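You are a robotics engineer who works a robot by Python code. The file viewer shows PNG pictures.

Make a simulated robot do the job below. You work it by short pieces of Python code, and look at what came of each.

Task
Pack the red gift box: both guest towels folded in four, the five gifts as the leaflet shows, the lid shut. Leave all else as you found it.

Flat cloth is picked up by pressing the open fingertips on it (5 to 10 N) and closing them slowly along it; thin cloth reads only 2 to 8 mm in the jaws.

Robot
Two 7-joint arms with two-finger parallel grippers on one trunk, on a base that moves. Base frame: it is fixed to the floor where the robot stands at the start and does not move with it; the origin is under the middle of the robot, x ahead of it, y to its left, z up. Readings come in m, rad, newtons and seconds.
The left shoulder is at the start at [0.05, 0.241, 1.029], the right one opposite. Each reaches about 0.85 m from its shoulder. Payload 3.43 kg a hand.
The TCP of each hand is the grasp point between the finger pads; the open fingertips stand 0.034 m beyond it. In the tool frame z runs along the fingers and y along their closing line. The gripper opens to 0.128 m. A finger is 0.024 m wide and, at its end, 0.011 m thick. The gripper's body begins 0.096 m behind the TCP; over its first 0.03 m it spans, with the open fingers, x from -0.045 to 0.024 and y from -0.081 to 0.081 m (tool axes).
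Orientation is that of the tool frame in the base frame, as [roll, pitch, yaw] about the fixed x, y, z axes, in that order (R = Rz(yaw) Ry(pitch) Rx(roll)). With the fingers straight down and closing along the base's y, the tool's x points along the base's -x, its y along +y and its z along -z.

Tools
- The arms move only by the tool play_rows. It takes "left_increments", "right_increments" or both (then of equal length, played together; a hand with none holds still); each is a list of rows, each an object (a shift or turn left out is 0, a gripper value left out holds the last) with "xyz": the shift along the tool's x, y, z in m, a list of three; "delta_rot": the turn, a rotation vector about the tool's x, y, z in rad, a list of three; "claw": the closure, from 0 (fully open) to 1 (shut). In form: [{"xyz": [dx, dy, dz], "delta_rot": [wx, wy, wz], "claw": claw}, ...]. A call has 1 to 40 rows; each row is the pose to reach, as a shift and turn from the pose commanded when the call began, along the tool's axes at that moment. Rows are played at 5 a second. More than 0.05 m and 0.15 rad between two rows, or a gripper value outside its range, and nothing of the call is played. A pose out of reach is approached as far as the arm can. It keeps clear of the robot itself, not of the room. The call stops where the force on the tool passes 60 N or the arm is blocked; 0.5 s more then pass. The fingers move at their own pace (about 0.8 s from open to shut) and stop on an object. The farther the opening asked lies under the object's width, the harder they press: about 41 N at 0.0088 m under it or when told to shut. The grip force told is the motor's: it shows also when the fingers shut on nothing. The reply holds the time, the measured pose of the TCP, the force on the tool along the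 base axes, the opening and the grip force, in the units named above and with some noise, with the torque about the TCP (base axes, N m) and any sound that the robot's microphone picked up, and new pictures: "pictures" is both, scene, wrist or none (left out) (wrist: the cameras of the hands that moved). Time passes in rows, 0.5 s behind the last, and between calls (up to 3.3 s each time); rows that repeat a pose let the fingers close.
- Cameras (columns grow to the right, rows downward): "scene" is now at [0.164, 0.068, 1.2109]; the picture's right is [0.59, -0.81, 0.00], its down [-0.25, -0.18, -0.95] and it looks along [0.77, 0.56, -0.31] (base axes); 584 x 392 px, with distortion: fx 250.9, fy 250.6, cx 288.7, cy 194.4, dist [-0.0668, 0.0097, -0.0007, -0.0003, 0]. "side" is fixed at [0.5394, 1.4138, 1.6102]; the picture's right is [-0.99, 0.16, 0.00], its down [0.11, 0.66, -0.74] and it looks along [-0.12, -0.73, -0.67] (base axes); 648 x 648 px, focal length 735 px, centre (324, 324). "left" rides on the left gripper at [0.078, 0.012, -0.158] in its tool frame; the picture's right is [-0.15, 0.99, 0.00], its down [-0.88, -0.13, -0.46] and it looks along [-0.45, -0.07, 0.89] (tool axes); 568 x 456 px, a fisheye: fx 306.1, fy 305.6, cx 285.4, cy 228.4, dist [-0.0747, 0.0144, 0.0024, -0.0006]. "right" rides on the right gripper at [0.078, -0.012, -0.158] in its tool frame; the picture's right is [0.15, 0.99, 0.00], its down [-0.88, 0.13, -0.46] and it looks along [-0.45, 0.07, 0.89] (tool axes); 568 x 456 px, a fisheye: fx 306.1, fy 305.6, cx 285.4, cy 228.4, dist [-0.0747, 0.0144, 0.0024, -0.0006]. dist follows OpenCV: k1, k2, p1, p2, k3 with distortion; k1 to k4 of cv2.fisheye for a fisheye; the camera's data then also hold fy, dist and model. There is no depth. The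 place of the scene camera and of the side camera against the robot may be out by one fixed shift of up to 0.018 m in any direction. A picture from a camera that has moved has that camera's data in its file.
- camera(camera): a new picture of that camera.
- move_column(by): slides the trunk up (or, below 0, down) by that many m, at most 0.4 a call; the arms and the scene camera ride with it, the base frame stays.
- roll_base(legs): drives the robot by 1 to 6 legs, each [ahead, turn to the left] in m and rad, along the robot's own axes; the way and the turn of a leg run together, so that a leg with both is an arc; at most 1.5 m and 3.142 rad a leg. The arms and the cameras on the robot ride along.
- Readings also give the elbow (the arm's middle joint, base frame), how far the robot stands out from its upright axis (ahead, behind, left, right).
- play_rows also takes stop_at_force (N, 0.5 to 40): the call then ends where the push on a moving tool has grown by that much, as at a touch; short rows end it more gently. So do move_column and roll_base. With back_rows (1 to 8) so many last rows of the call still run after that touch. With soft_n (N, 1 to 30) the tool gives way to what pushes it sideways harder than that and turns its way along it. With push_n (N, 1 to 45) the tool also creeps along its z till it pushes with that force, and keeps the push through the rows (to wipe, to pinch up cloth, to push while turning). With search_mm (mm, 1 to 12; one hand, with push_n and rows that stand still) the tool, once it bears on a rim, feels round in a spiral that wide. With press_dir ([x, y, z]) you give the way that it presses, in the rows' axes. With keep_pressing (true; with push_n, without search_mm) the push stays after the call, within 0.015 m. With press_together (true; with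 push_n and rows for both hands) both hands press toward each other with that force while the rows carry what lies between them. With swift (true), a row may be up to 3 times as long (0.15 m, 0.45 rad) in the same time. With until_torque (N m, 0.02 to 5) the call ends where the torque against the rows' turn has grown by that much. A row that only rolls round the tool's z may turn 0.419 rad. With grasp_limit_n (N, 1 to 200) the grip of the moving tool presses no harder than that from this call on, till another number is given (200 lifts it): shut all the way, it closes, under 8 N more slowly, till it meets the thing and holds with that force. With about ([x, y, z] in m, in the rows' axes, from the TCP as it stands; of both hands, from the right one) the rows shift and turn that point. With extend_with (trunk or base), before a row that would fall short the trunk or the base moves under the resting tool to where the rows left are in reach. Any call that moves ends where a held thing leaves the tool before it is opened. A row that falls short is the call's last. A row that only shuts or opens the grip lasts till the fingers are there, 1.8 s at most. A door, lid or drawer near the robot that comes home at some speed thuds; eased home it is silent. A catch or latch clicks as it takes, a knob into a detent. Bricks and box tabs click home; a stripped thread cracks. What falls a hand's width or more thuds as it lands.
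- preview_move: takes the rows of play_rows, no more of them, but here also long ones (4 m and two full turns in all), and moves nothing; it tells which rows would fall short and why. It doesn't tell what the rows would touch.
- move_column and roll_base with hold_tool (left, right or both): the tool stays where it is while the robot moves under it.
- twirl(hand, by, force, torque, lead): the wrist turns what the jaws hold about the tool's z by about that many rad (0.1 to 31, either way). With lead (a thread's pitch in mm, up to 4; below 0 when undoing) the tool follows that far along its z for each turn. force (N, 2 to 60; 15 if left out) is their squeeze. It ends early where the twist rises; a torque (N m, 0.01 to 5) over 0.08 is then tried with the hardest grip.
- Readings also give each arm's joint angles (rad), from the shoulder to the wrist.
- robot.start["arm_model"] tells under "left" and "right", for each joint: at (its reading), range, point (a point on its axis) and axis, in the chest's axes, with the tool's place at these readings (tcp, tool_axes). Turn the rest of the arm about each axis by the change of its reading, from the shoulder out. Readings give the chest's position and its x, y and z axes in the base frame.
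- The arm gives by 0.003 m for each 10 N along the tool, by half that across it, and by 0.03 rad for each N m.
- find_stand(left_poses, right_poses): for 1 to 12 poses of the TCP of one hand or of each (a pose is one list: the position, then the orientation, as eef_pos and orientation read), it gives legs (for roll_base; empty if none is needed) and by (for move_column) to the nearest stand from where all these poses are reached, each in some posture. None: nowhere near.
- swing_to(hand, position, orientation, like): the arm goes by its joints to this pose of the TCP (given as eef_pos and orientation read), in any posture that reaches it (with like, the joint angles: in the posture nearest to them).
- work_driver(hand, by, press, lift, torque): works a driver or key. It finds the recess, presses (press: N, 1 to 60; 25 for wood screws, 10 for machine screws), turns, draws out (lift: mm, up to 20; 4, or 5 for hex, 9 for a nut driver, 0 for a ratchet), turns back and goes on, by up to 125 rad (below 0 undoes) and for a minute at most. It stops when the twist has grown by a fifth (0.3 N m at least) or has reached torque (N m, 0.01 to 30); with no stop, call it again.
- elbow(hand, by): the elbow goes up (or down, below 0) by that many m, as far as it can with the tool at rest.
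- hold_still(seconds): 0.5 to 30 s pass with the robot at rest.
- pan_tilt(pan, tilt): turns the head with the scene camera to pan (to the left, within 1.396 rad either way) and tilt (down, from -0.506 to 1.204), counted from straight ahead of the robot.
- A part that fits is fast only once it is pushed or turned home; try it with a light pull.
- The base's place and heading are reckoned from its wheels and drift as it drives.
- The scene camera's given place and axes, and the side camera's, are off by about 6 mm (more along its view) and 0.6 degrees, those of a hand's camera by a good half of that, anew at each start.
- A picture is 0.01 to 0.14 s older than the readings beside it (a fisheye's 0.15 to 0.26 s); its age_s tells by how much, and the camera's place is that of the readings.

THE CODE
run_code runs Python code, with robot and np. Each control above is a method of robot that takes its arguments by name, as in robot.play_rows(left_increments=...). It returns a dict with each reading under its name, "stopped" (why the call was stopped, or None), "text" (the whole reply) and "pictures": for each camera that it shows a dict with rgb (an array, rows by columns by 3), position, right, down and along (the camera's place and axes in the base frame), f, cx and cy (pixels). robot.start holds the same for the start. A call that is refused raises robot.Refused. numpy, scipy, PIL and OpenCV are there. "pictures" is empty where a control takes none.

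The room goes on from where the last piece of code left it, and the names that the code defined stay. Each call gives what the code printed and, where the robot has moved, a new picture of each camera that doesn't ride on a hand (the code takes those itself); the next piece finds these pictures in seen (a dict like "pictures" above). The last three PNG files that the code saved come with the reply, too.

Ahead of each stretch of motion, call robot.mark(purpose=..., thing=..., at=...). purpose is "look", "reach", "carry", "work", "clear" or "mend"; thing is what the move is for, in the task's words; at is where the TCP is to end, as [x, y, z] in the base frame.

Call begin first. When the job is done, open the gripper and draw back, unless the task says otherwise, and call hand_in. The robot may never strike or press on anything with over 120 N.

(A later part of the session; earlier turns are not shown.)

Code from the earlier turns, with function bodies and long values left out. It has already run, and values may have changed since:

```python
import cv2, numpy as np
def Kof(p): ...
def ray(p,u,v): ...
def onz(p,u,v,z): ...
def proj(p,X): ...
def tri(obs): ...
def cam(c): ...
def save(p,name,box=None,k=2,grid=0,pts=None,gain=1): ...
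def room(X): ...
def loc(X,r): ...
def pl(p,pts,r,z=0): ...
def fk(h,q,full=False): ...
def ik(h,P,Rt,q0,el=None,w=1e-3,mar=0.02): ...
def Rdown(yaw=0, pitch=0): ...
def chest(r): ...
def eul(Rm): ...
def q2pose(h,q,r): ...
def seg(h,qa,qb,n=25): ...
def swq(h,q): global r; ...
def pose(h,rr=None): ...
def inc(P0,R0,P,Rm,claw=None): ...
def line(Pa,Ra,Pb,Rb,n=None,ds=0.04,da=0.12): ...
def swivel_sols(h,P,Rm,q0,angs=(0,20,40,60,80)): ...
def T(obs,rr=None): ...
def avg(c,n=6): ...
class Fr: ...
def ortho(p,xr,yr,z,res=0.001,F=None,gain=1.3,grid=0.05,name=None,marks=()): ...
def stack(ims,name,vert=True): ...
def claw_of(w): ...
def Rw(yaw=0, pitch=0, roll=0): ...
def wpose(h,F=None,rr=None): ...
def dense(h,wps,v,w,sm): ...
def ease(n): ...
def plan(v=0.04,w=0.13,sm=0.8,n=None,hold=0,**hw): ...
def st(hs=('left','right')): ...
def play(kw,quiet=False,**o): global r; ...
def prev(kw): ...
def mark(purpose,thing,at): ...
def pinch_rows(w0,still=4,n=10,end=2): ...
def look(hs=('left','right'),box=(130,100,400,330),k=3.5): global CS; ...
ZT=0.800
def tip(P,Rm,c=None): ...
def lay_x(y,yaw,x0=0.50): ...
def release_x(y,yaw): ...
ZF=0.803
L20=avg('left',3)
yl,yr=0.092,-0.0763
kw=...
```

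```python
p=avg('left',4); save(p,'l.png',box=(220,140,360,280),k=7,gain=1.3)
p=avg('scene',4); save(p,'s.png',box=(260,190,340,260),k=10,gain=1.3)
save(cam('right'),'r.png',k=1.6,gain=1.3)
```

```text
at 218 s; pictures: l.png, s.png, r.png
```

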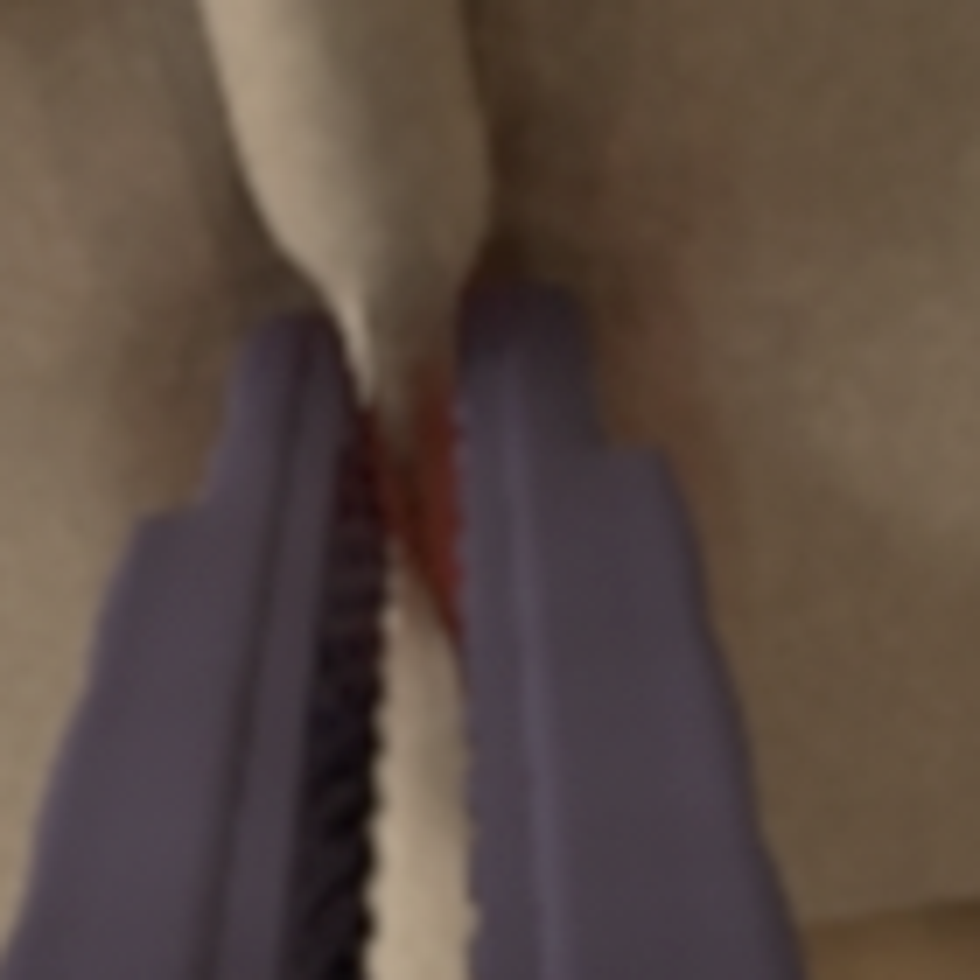

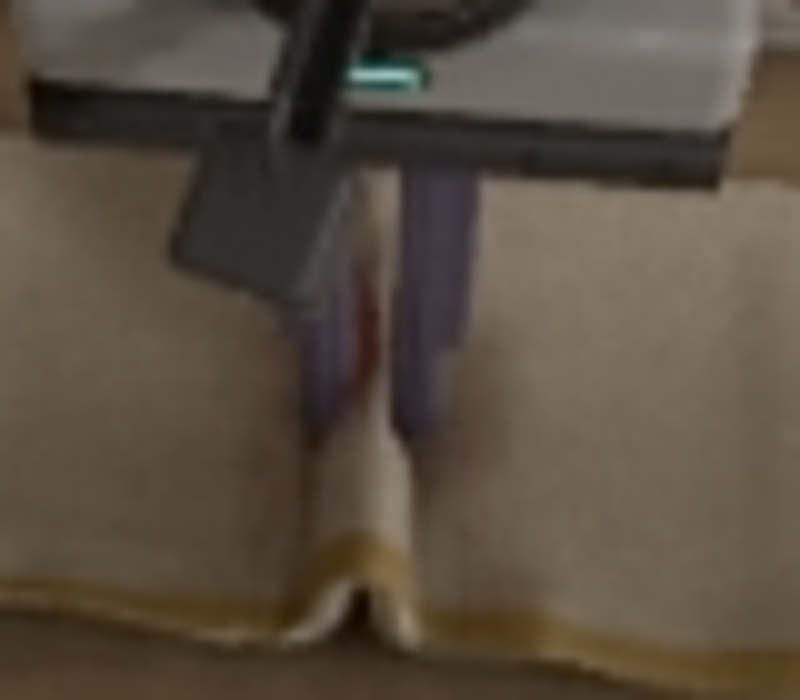

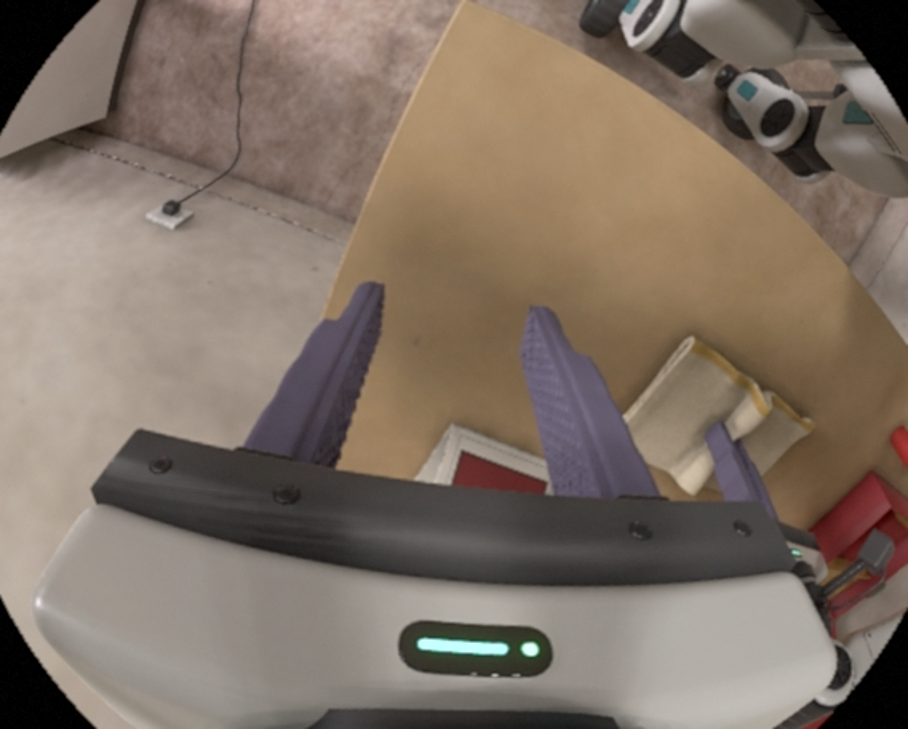

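```python
ortho(L20,(0.33,0.58),(0.3,0.7),0.815,res=0.0005,grid=0.02,name='o.png')
mark("carry","the cream guest towel, folded in four, into the gift box",[0.45,0.49,0.857])
kw=plan(v=0.03,sm=1.2,left=[([0.4286,0.009,0.96],Rw(0),1),([0.435,0.10,1.04],Rw(0),1),([0.451,0.385,1.045],Rw(0,0,-0.03),1),tip([0.451,0.375,ZF+0.135],Rw(0,0,-0.1),1)])
if 'every' in prev(kw):
    play(kw); look(('left',),box=(0,60,260,280),k=4); save(cam('side'),'sd.png',box=(0,250,260,550),k=3,gain=1.5)
```

```text
22 rows: every row is in reach
t 222.8 stopped None {"left joints allow a turn about the tool's z of": [3.491, -2.443]}
  left P [0.449  0.3779 0.969 ] yaw 0.006 z [-0.003 -0.089 -0.996] w 0.0083 gf 34.4 F [ 0.5 -0.7 -1. ] q [ 1.28  1.19 -1.26  1.7   1.55 -1.58  0.5 ] el [0.18 0.52 1.19]
at 223 s; pictures: scene, side, h.png, s.png, sd.png
```

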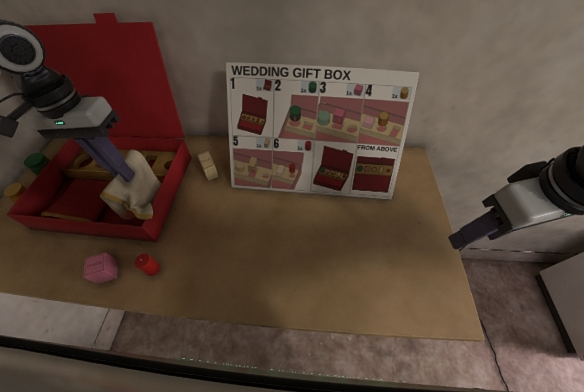

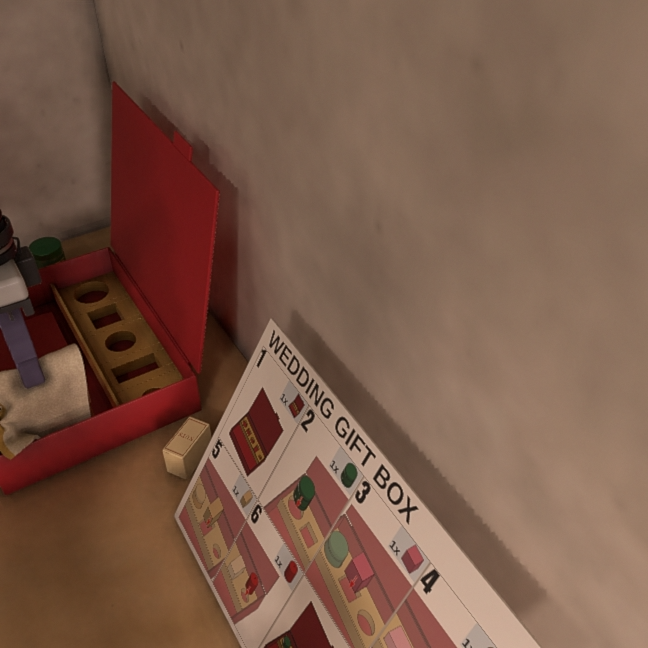

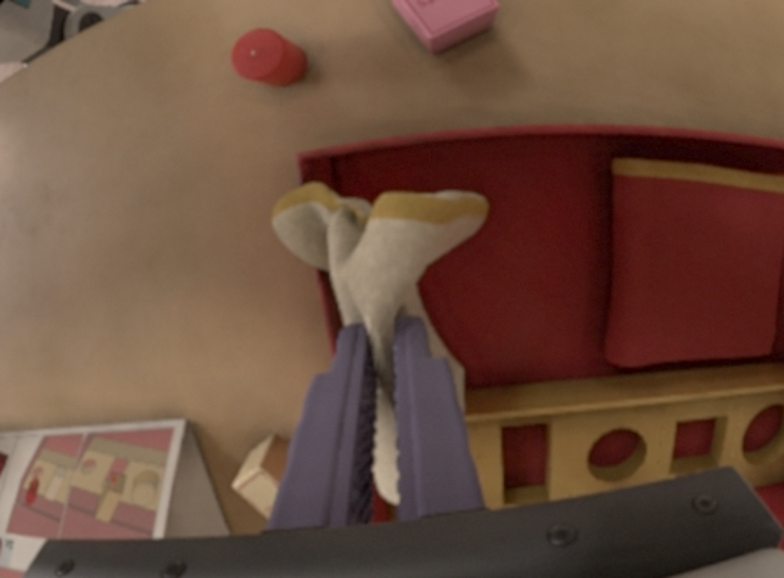

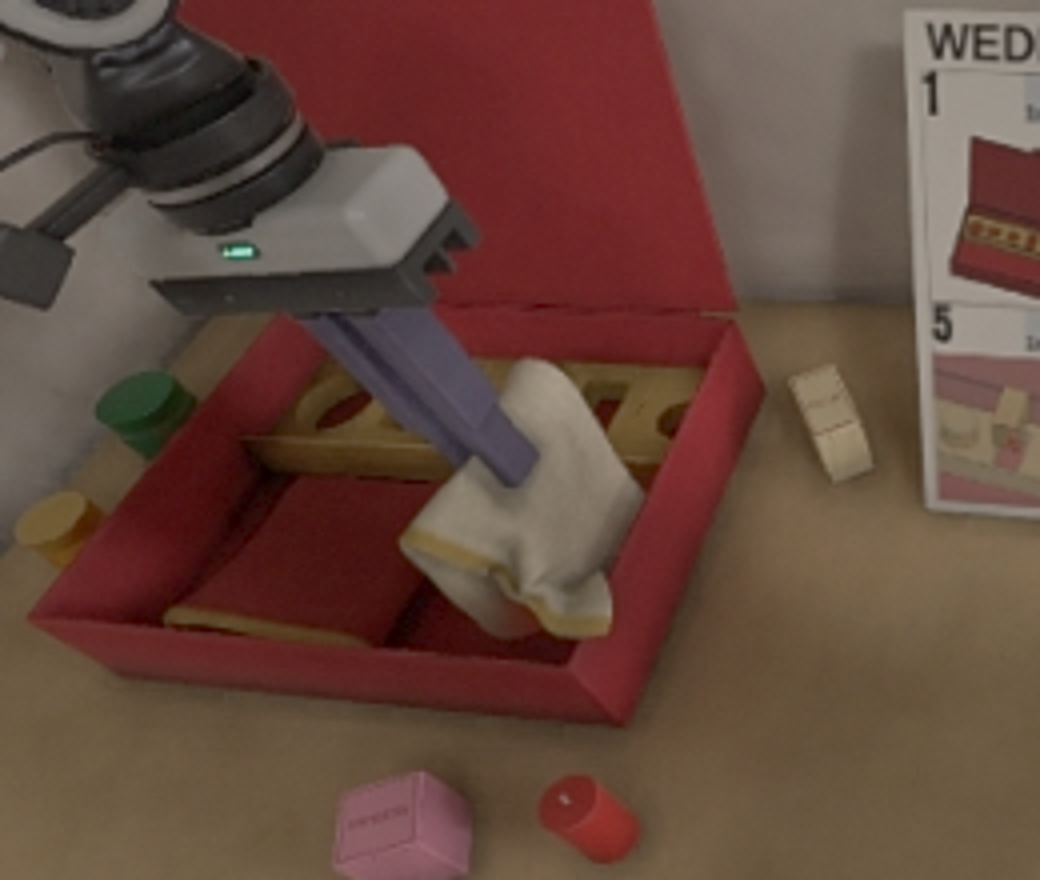

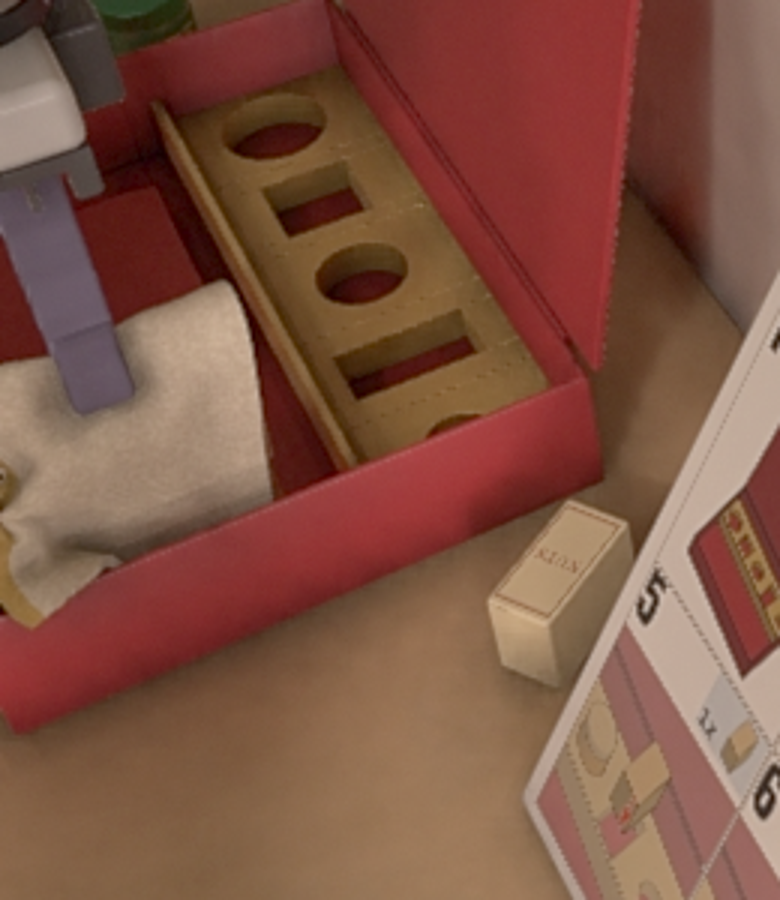

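```python
mark("mend","the cream guest towel's corner off the box's rim",[0.451,0.42,0.98])
play(plan(v=0.015,left=[tip([0.451,0.418,ZF+0.145],Rw(0,0,-0.1),1)],hold=1))
look(('left',),box=(0,60,260,280),k=4); save(cam('side'),'sd.png',box=(0,250,260,550),k=3,gain=1.5)
```

```text
t 224.8 stopped None {"left joints allow a turn about the tool's z of": [3.316, -2.618]}
  left P [0.4501 0.4209 0.9823] yaw -0.004 z [ 0.005 -0.101 -0.995] w 0.0083 gf 34.5 F [ 0.7 -0.3  0.1] q [ 1.28  1.25 -1.23  1.62  1.58 -1.61  0.35] el [0.16 0.53 1.2 ]
at 226 s; pictures: scene, side, h.png, s.png, sd.png
```

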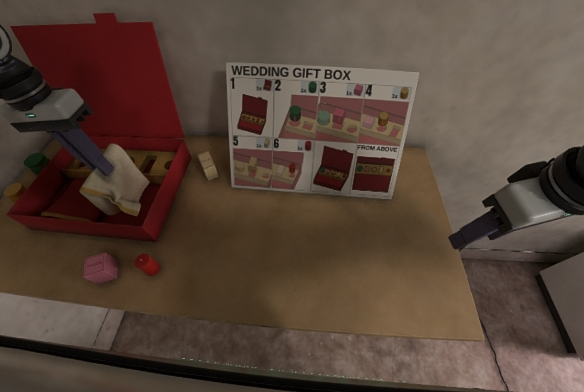

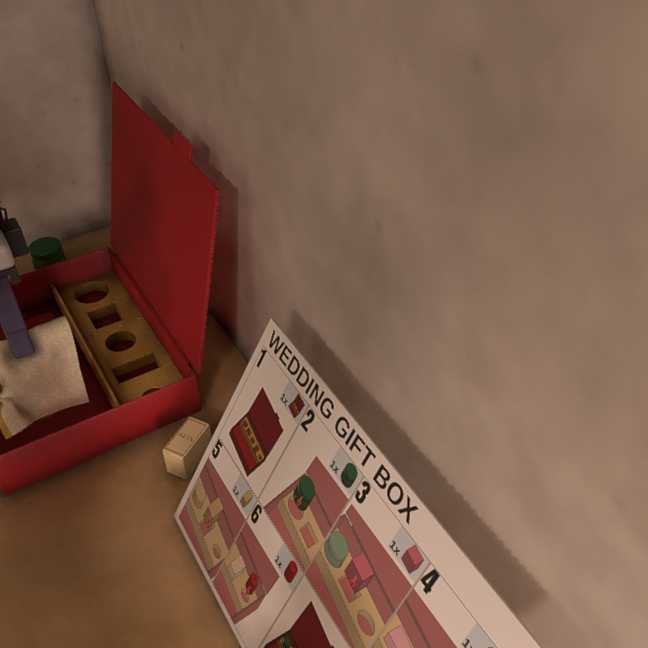

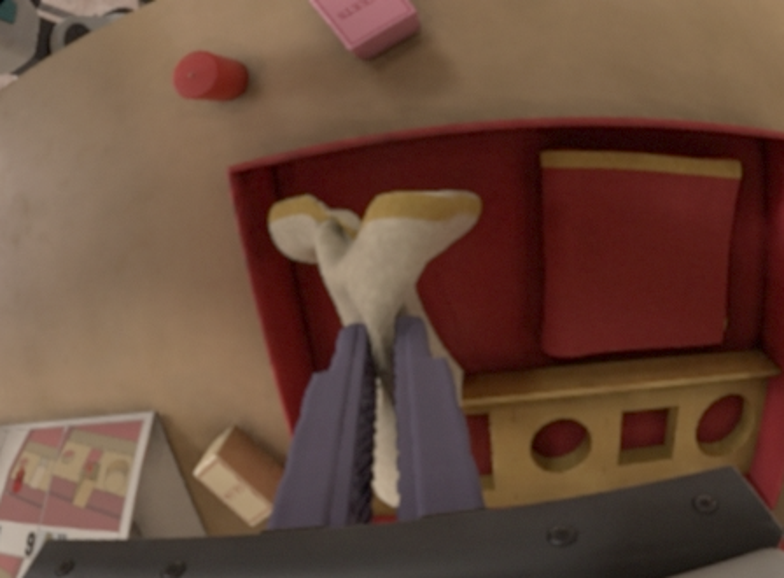

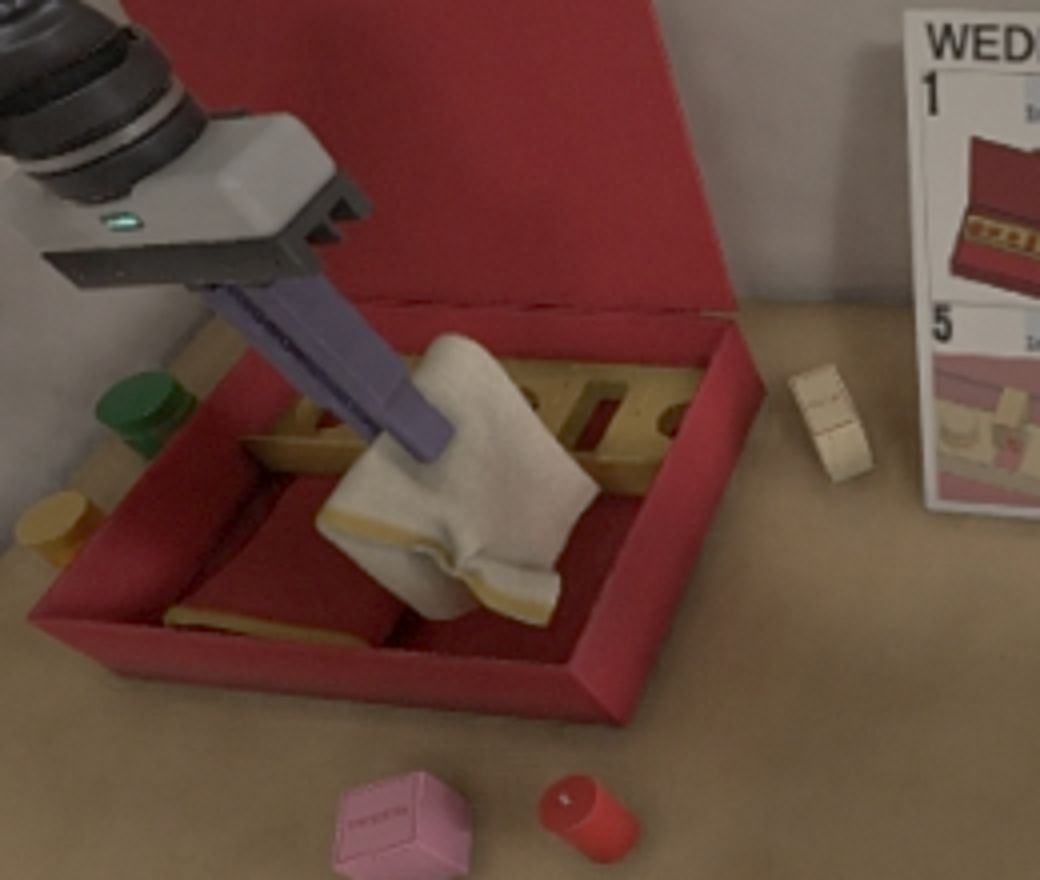

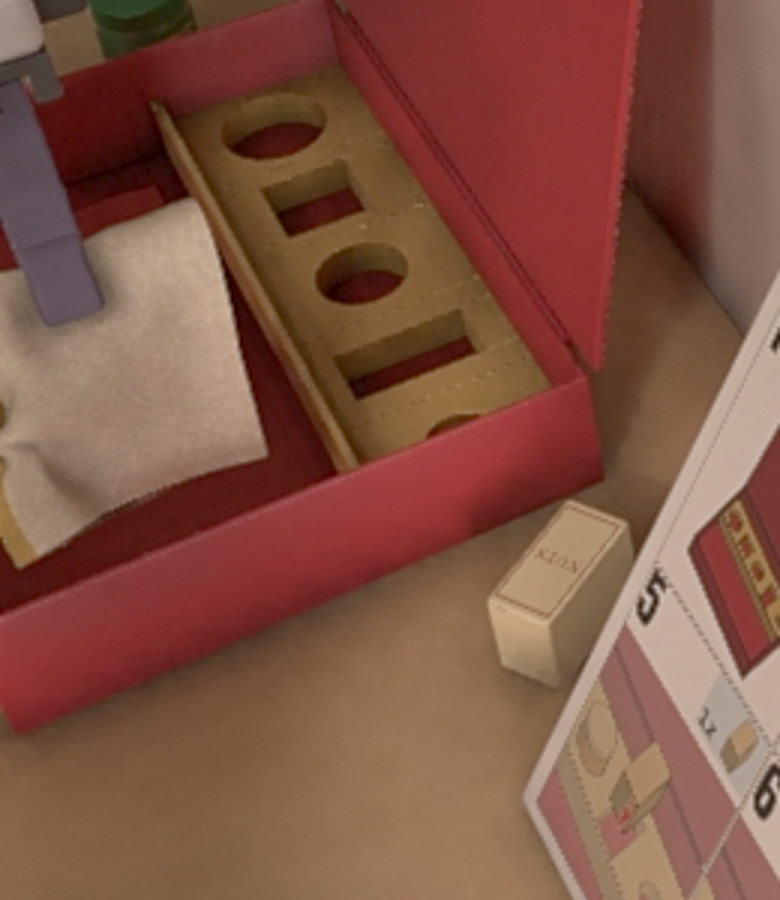

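```python
p=avg('left',4); save(p,'l.png',box=(190,80,370,260),k=6,gain=1.3)
p=avg('scene',6); save(p,'s.png',box=(65,130,165,230),k=10,gain=1.5)
p=avg('side',3); save(p,'sd.png',box=(0,300,140,460),k=6,gain=1.3)
```

```text
at 226 s; pictures: l.png, s.png, sd.png
```

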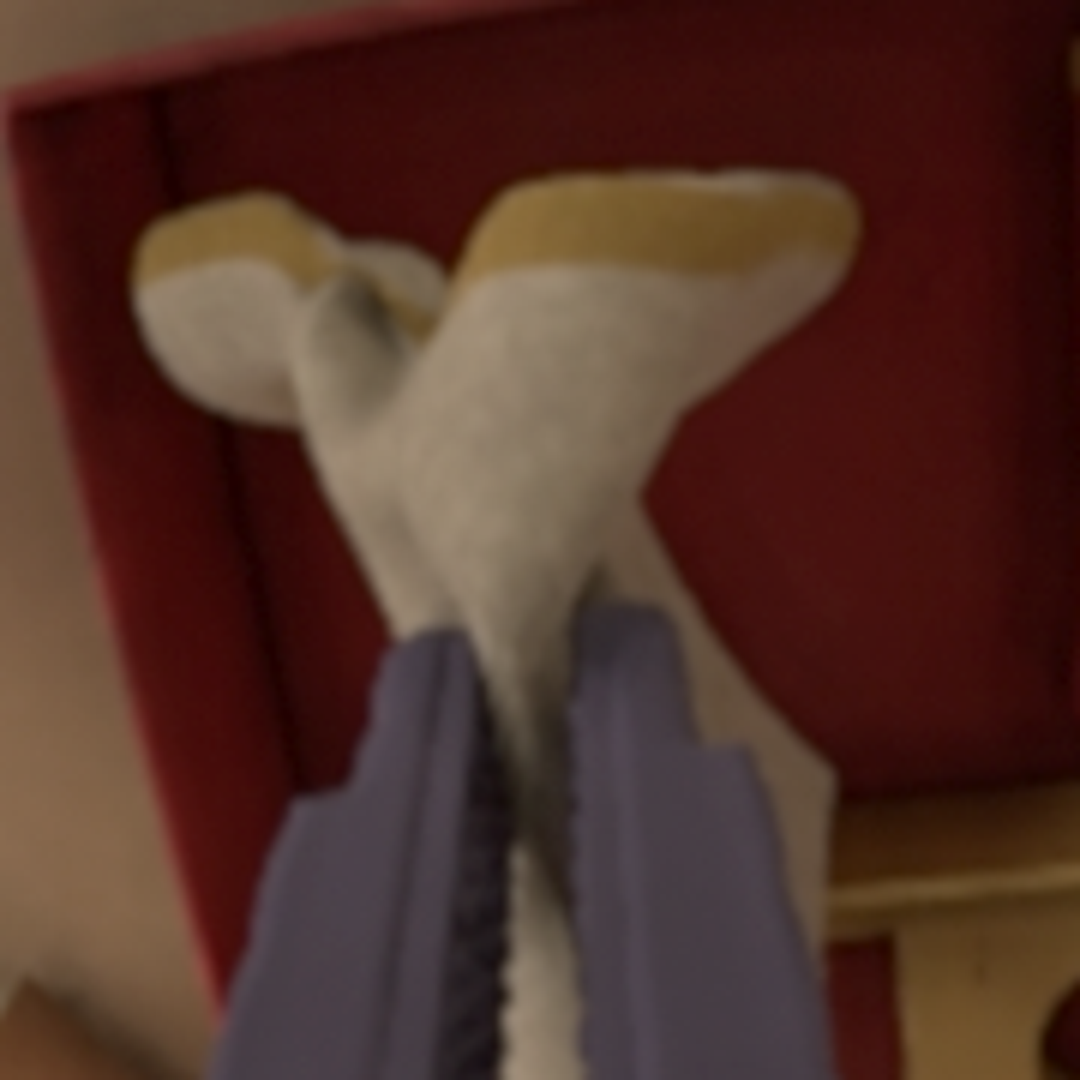

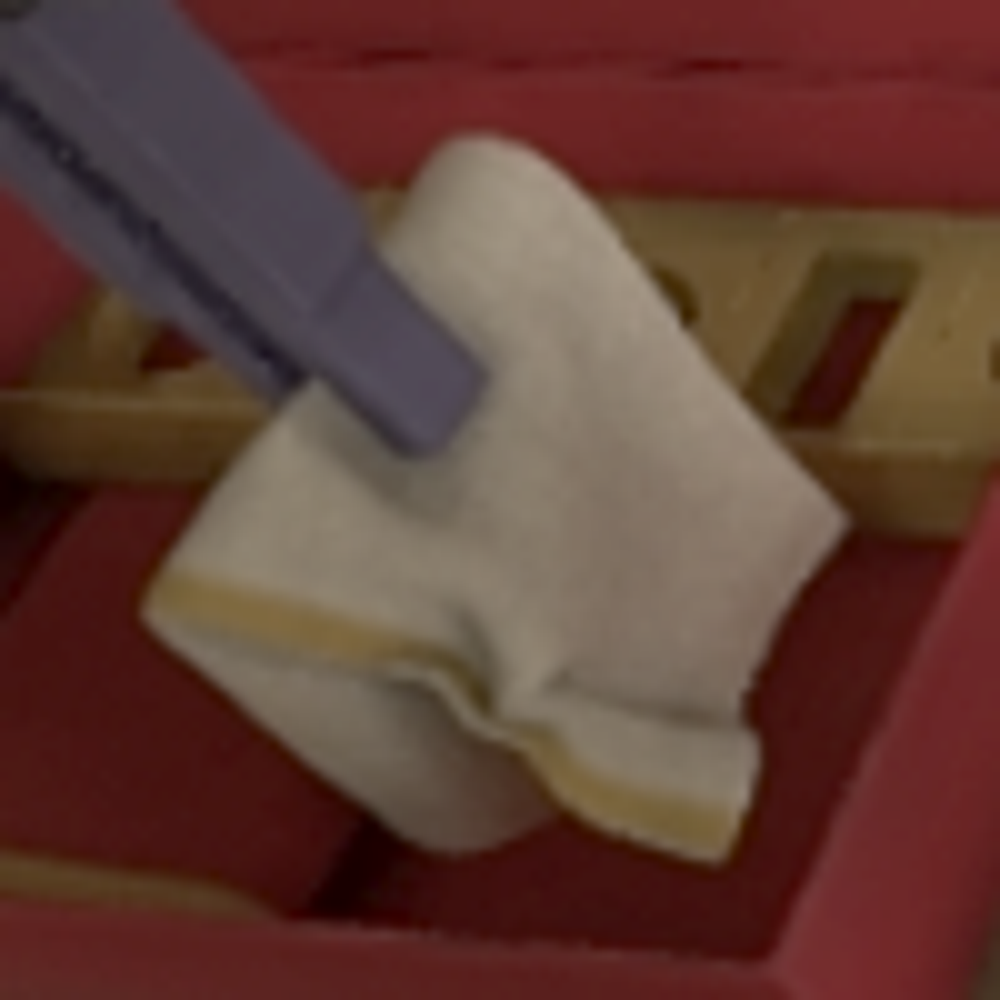

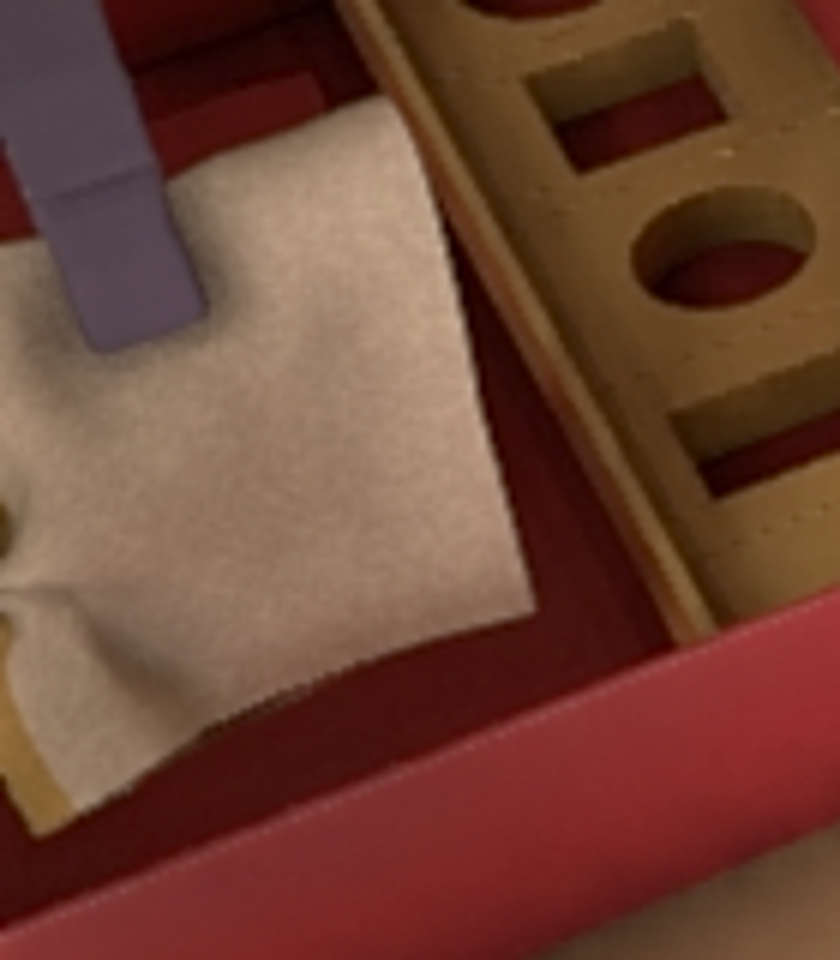

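```python
mark("carry","the cream guest towel, folded in four, into the gift box",[0.45,0.49,0.857])
kw=plan(v=0.016,w=0.09,sm=0.6,left=[tip([0.451,0.385,ZF+0.125],Rw(0,0,-0.2),1),tip([0.451,0.370,ZF+0.116],Rw(0,0,-0.42),1),tip([0.451,0.376,ZF+0.098],Rw(0,0,-0.48),1),tip([0.451,0.407,ZF+0.085],Rw(0,0,-0.52),1),tip([0.451,0.433,ZF+0.068],Rw(0,0,-0.55),1)])
if 'every' in prev(kw):
    play(kw); look(('left',),box=(40,110,220,260),k=6); save(cam('side'),'sd.png',box=(0,250,260,550),k=3,gain=1.5)
```

```text
12 rows: every row is in reach
t 228.5 stopped None {"left joints allow a turn about the tool's z of": [2.793, -3.142]}
  left P [0.4501 0.4511 0.8995] yaw -0.001 z [-0.003 -0.524 -0.852] w 0.0084 gf 33.9 F [-0.1  0.3 -0.2] q [ 1.06  1.21 -1.24  1.13  2.03 -1.45 -0.2 ] el [0.16 0.52 1.17]
at 229 s; pictures: scene, side, h.png, s.png, sd.png
```

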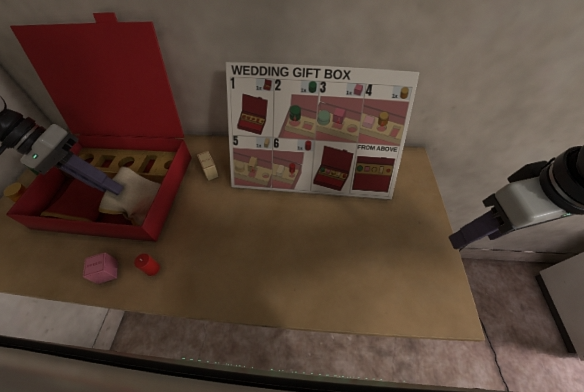

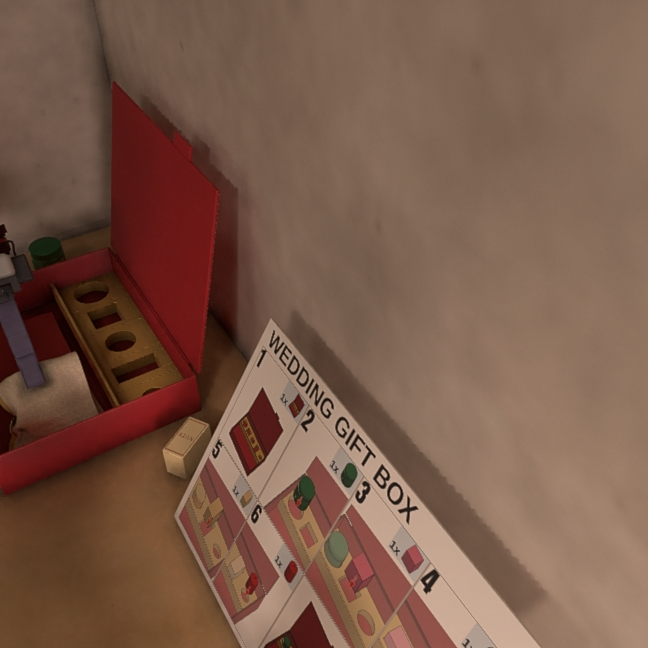

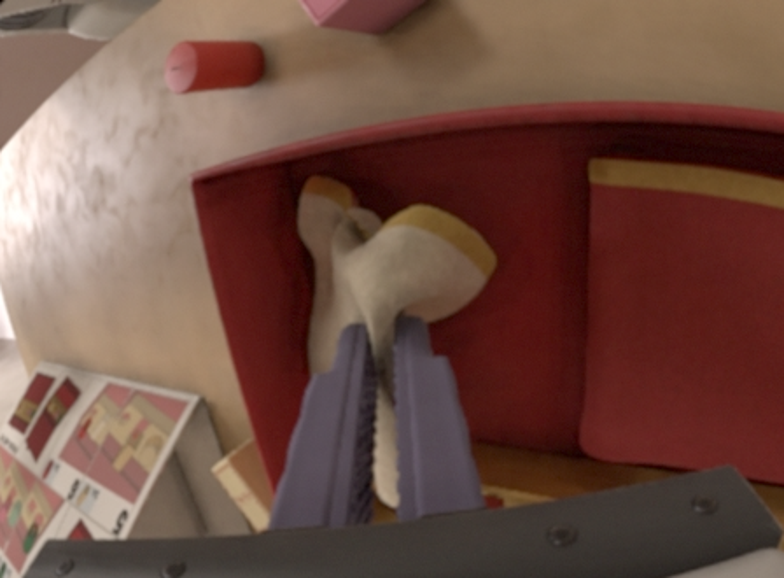

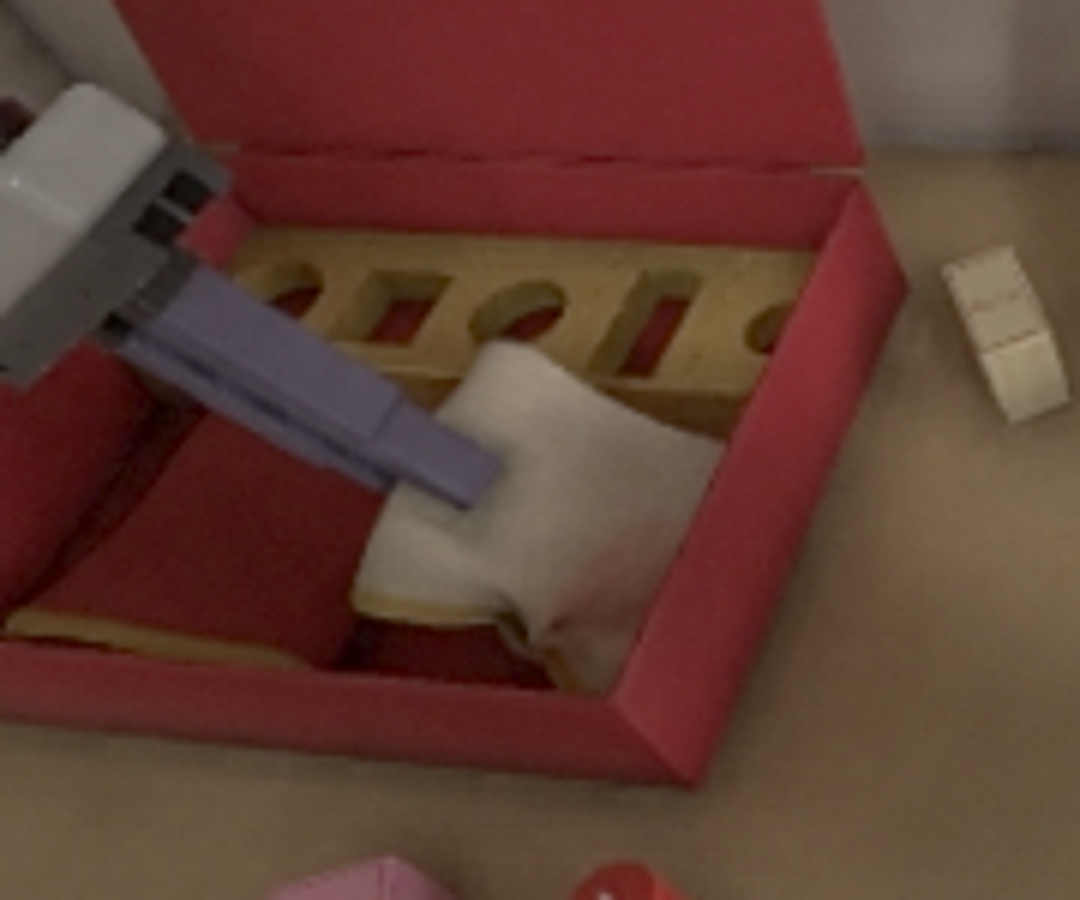

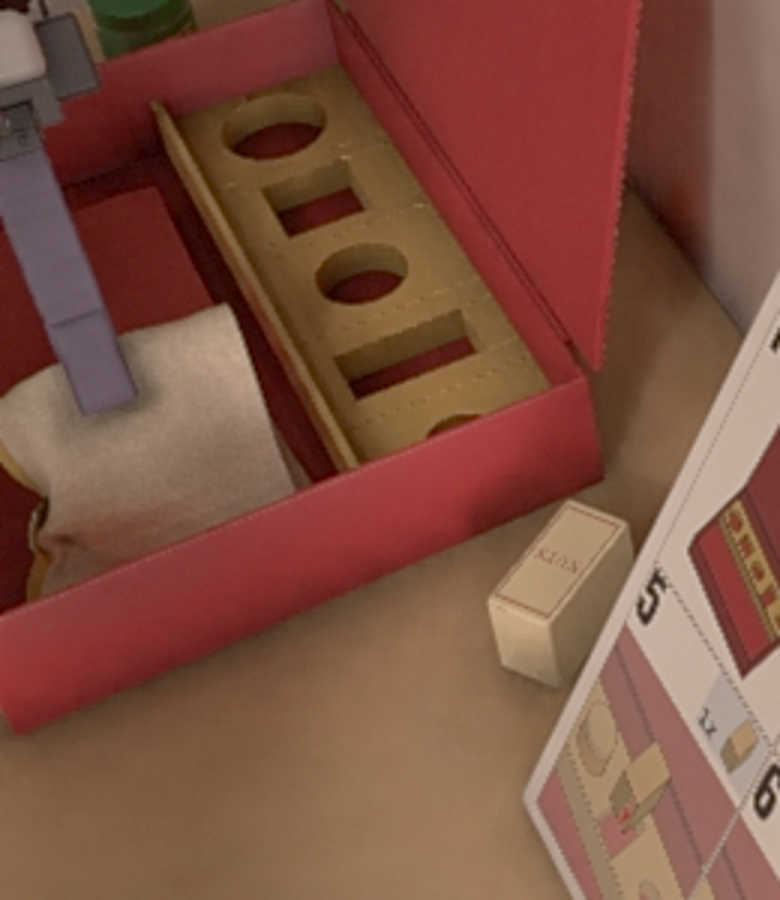

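```python
mark("mend","the cream guest towel: lift it to free its curled corner",[0.451,0.25,1.0])
kw=plan(v=0.025,sm=0.8,left=[tip([0.451,0.425,ZF+0.13],Rw(0,0,-0.25),1),tip([0.451,0.40,ZF+0.205],Rw(0,0,0),1),tip([0.451,0.28,ZF+0.205],Rw(0,0,0),1),tip([0.451,0.25,ZF+0.165],Rw(0,0,0),1)])
if 'every' in prev(kw):
    play(kw); look(('left',),box=(100,110,280,260),k=6); save(cam('side'),'sd.png',box=(0,350,260,648),k=3,gain=1.5)
```

```text
15 rows: every row is in reach
t 232.1 stopped None {"left joints allow a turn about the tool's z of": [3.84, -2.094]}
  left P [0.4521 0.2512 1.0023] yaw 0.001 z [-0.003 -0.005 -1.   ] w 0.0084 gf 33.8 F [ 0.7 -0.4  0.4] q [ 1.4   0.9  -1.29  1.83  1.51 -1.74  0.91] el [0.26 0.47 1.19]
at 233 s; pictures: scene, side, h.png, s.png, sd.png
```

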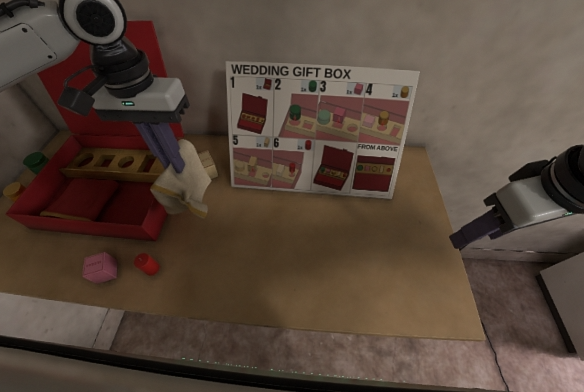

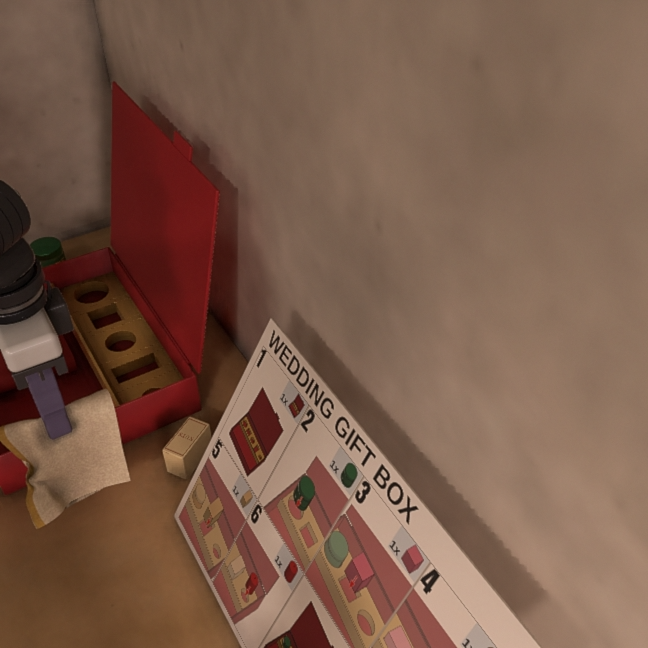

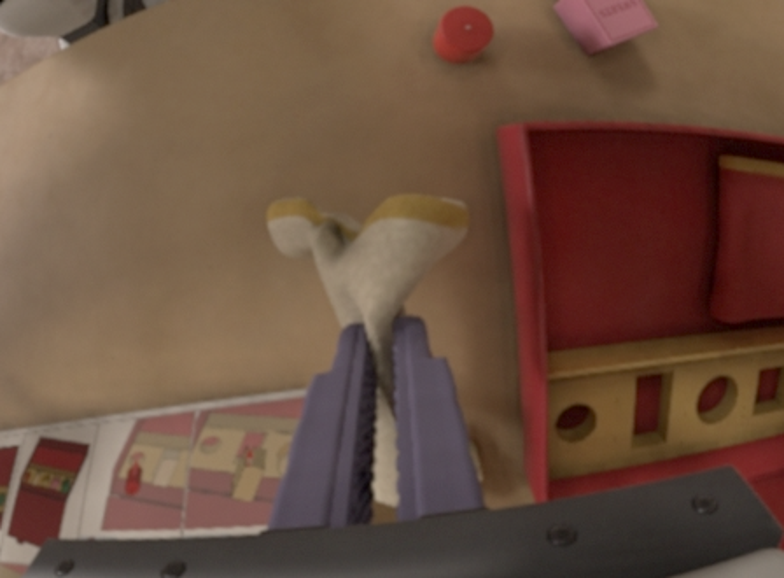

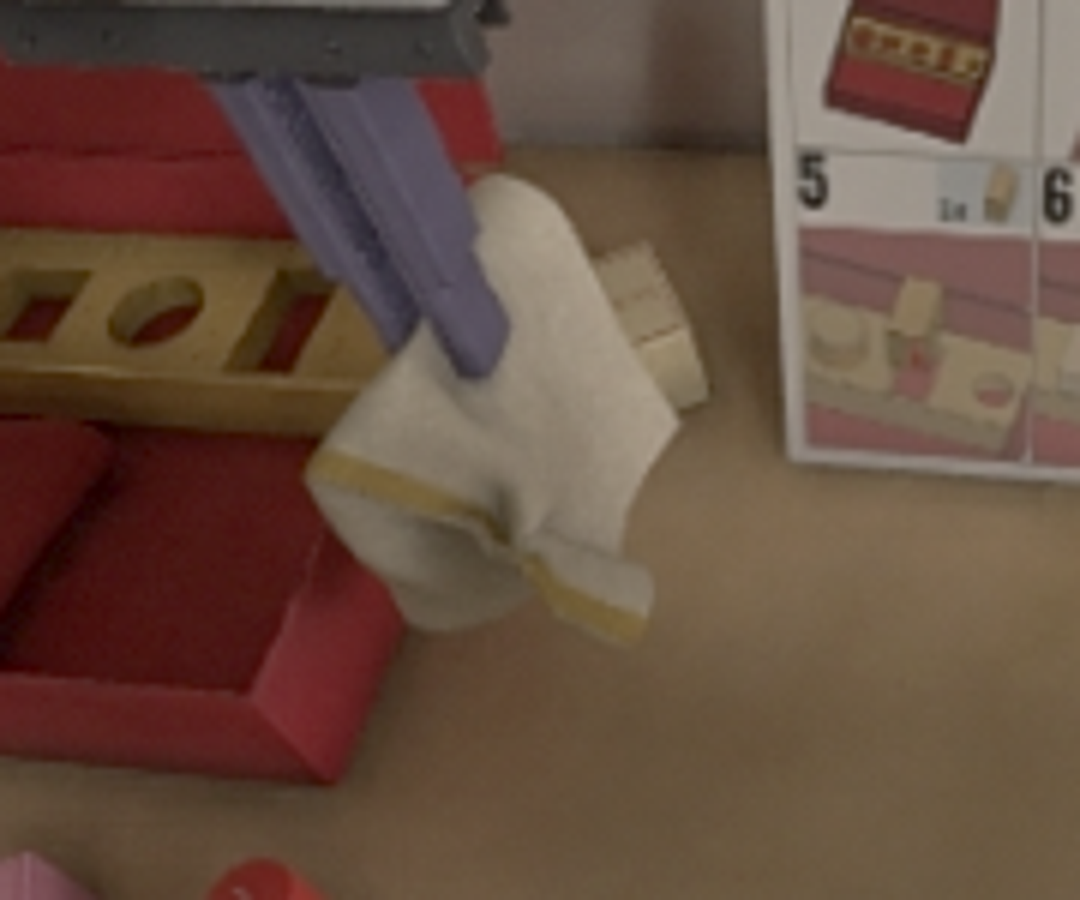

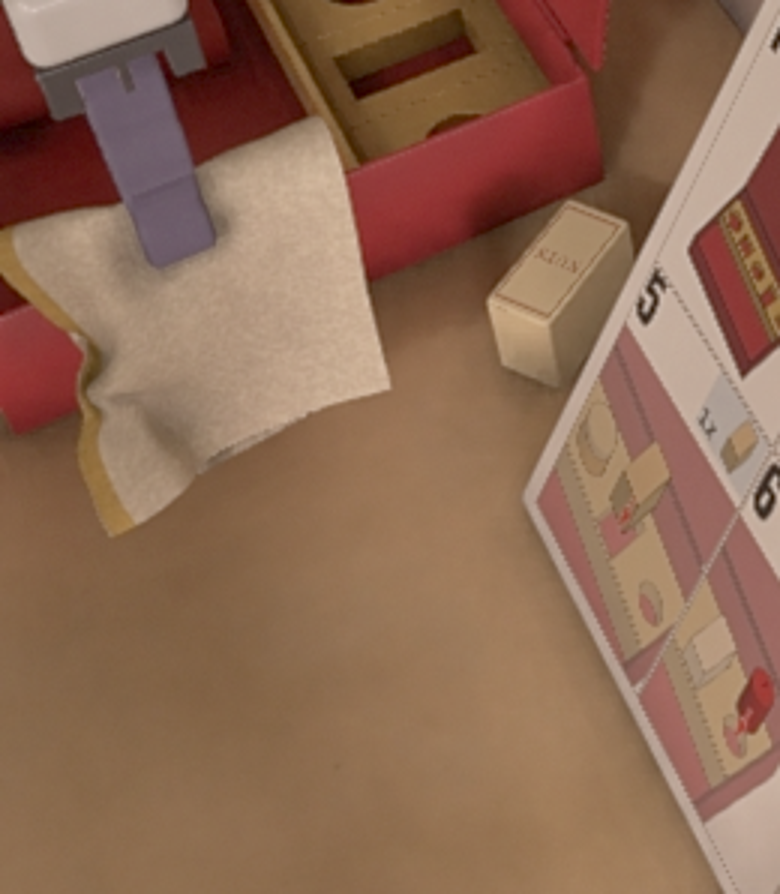

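```python
mark("carry","the cream guest towel, folded in four, into the gift box",[0.45,0.49,0.857])
kw=plan(v=0.018,w=0.09,sm=0.7,left=[tip([0.451,0.262,ZF+0.122],Rw(0,0,-0.1),1),tip([0.451,0.33,ZF+0.112],Rw(0,0,-0.45),1),tip([0.451,0.39,ZF+0.095],Rw(0,0,-0.6),1)])
if 'every' in prev(kw):
    play(kw); look(('left',),box=(60,110,240,260),k=6); save(cam('side'),'sd.png',box=(0,300,260,600),k=3,gain=1.5)
```

```text
13 rows: every row is in reach
t 235.9 stopped None {"left joints allow a turn about the tool's z of": [2.967, -3.142]}
  left P [0.4512 0.4094 0.9264] yaw -0.003 z [-0.002 -0.56  -0.828] w 0.0084 gf 34.0 F [-0.5  0.3  0.5] q [ 1.05  1.24 -1.18  1.28  2.04 -1.44 -0.07] el [0.16 0.53 1.17]
at 237 s; pictures: scene, side, h.png, s.png, sd.png
```

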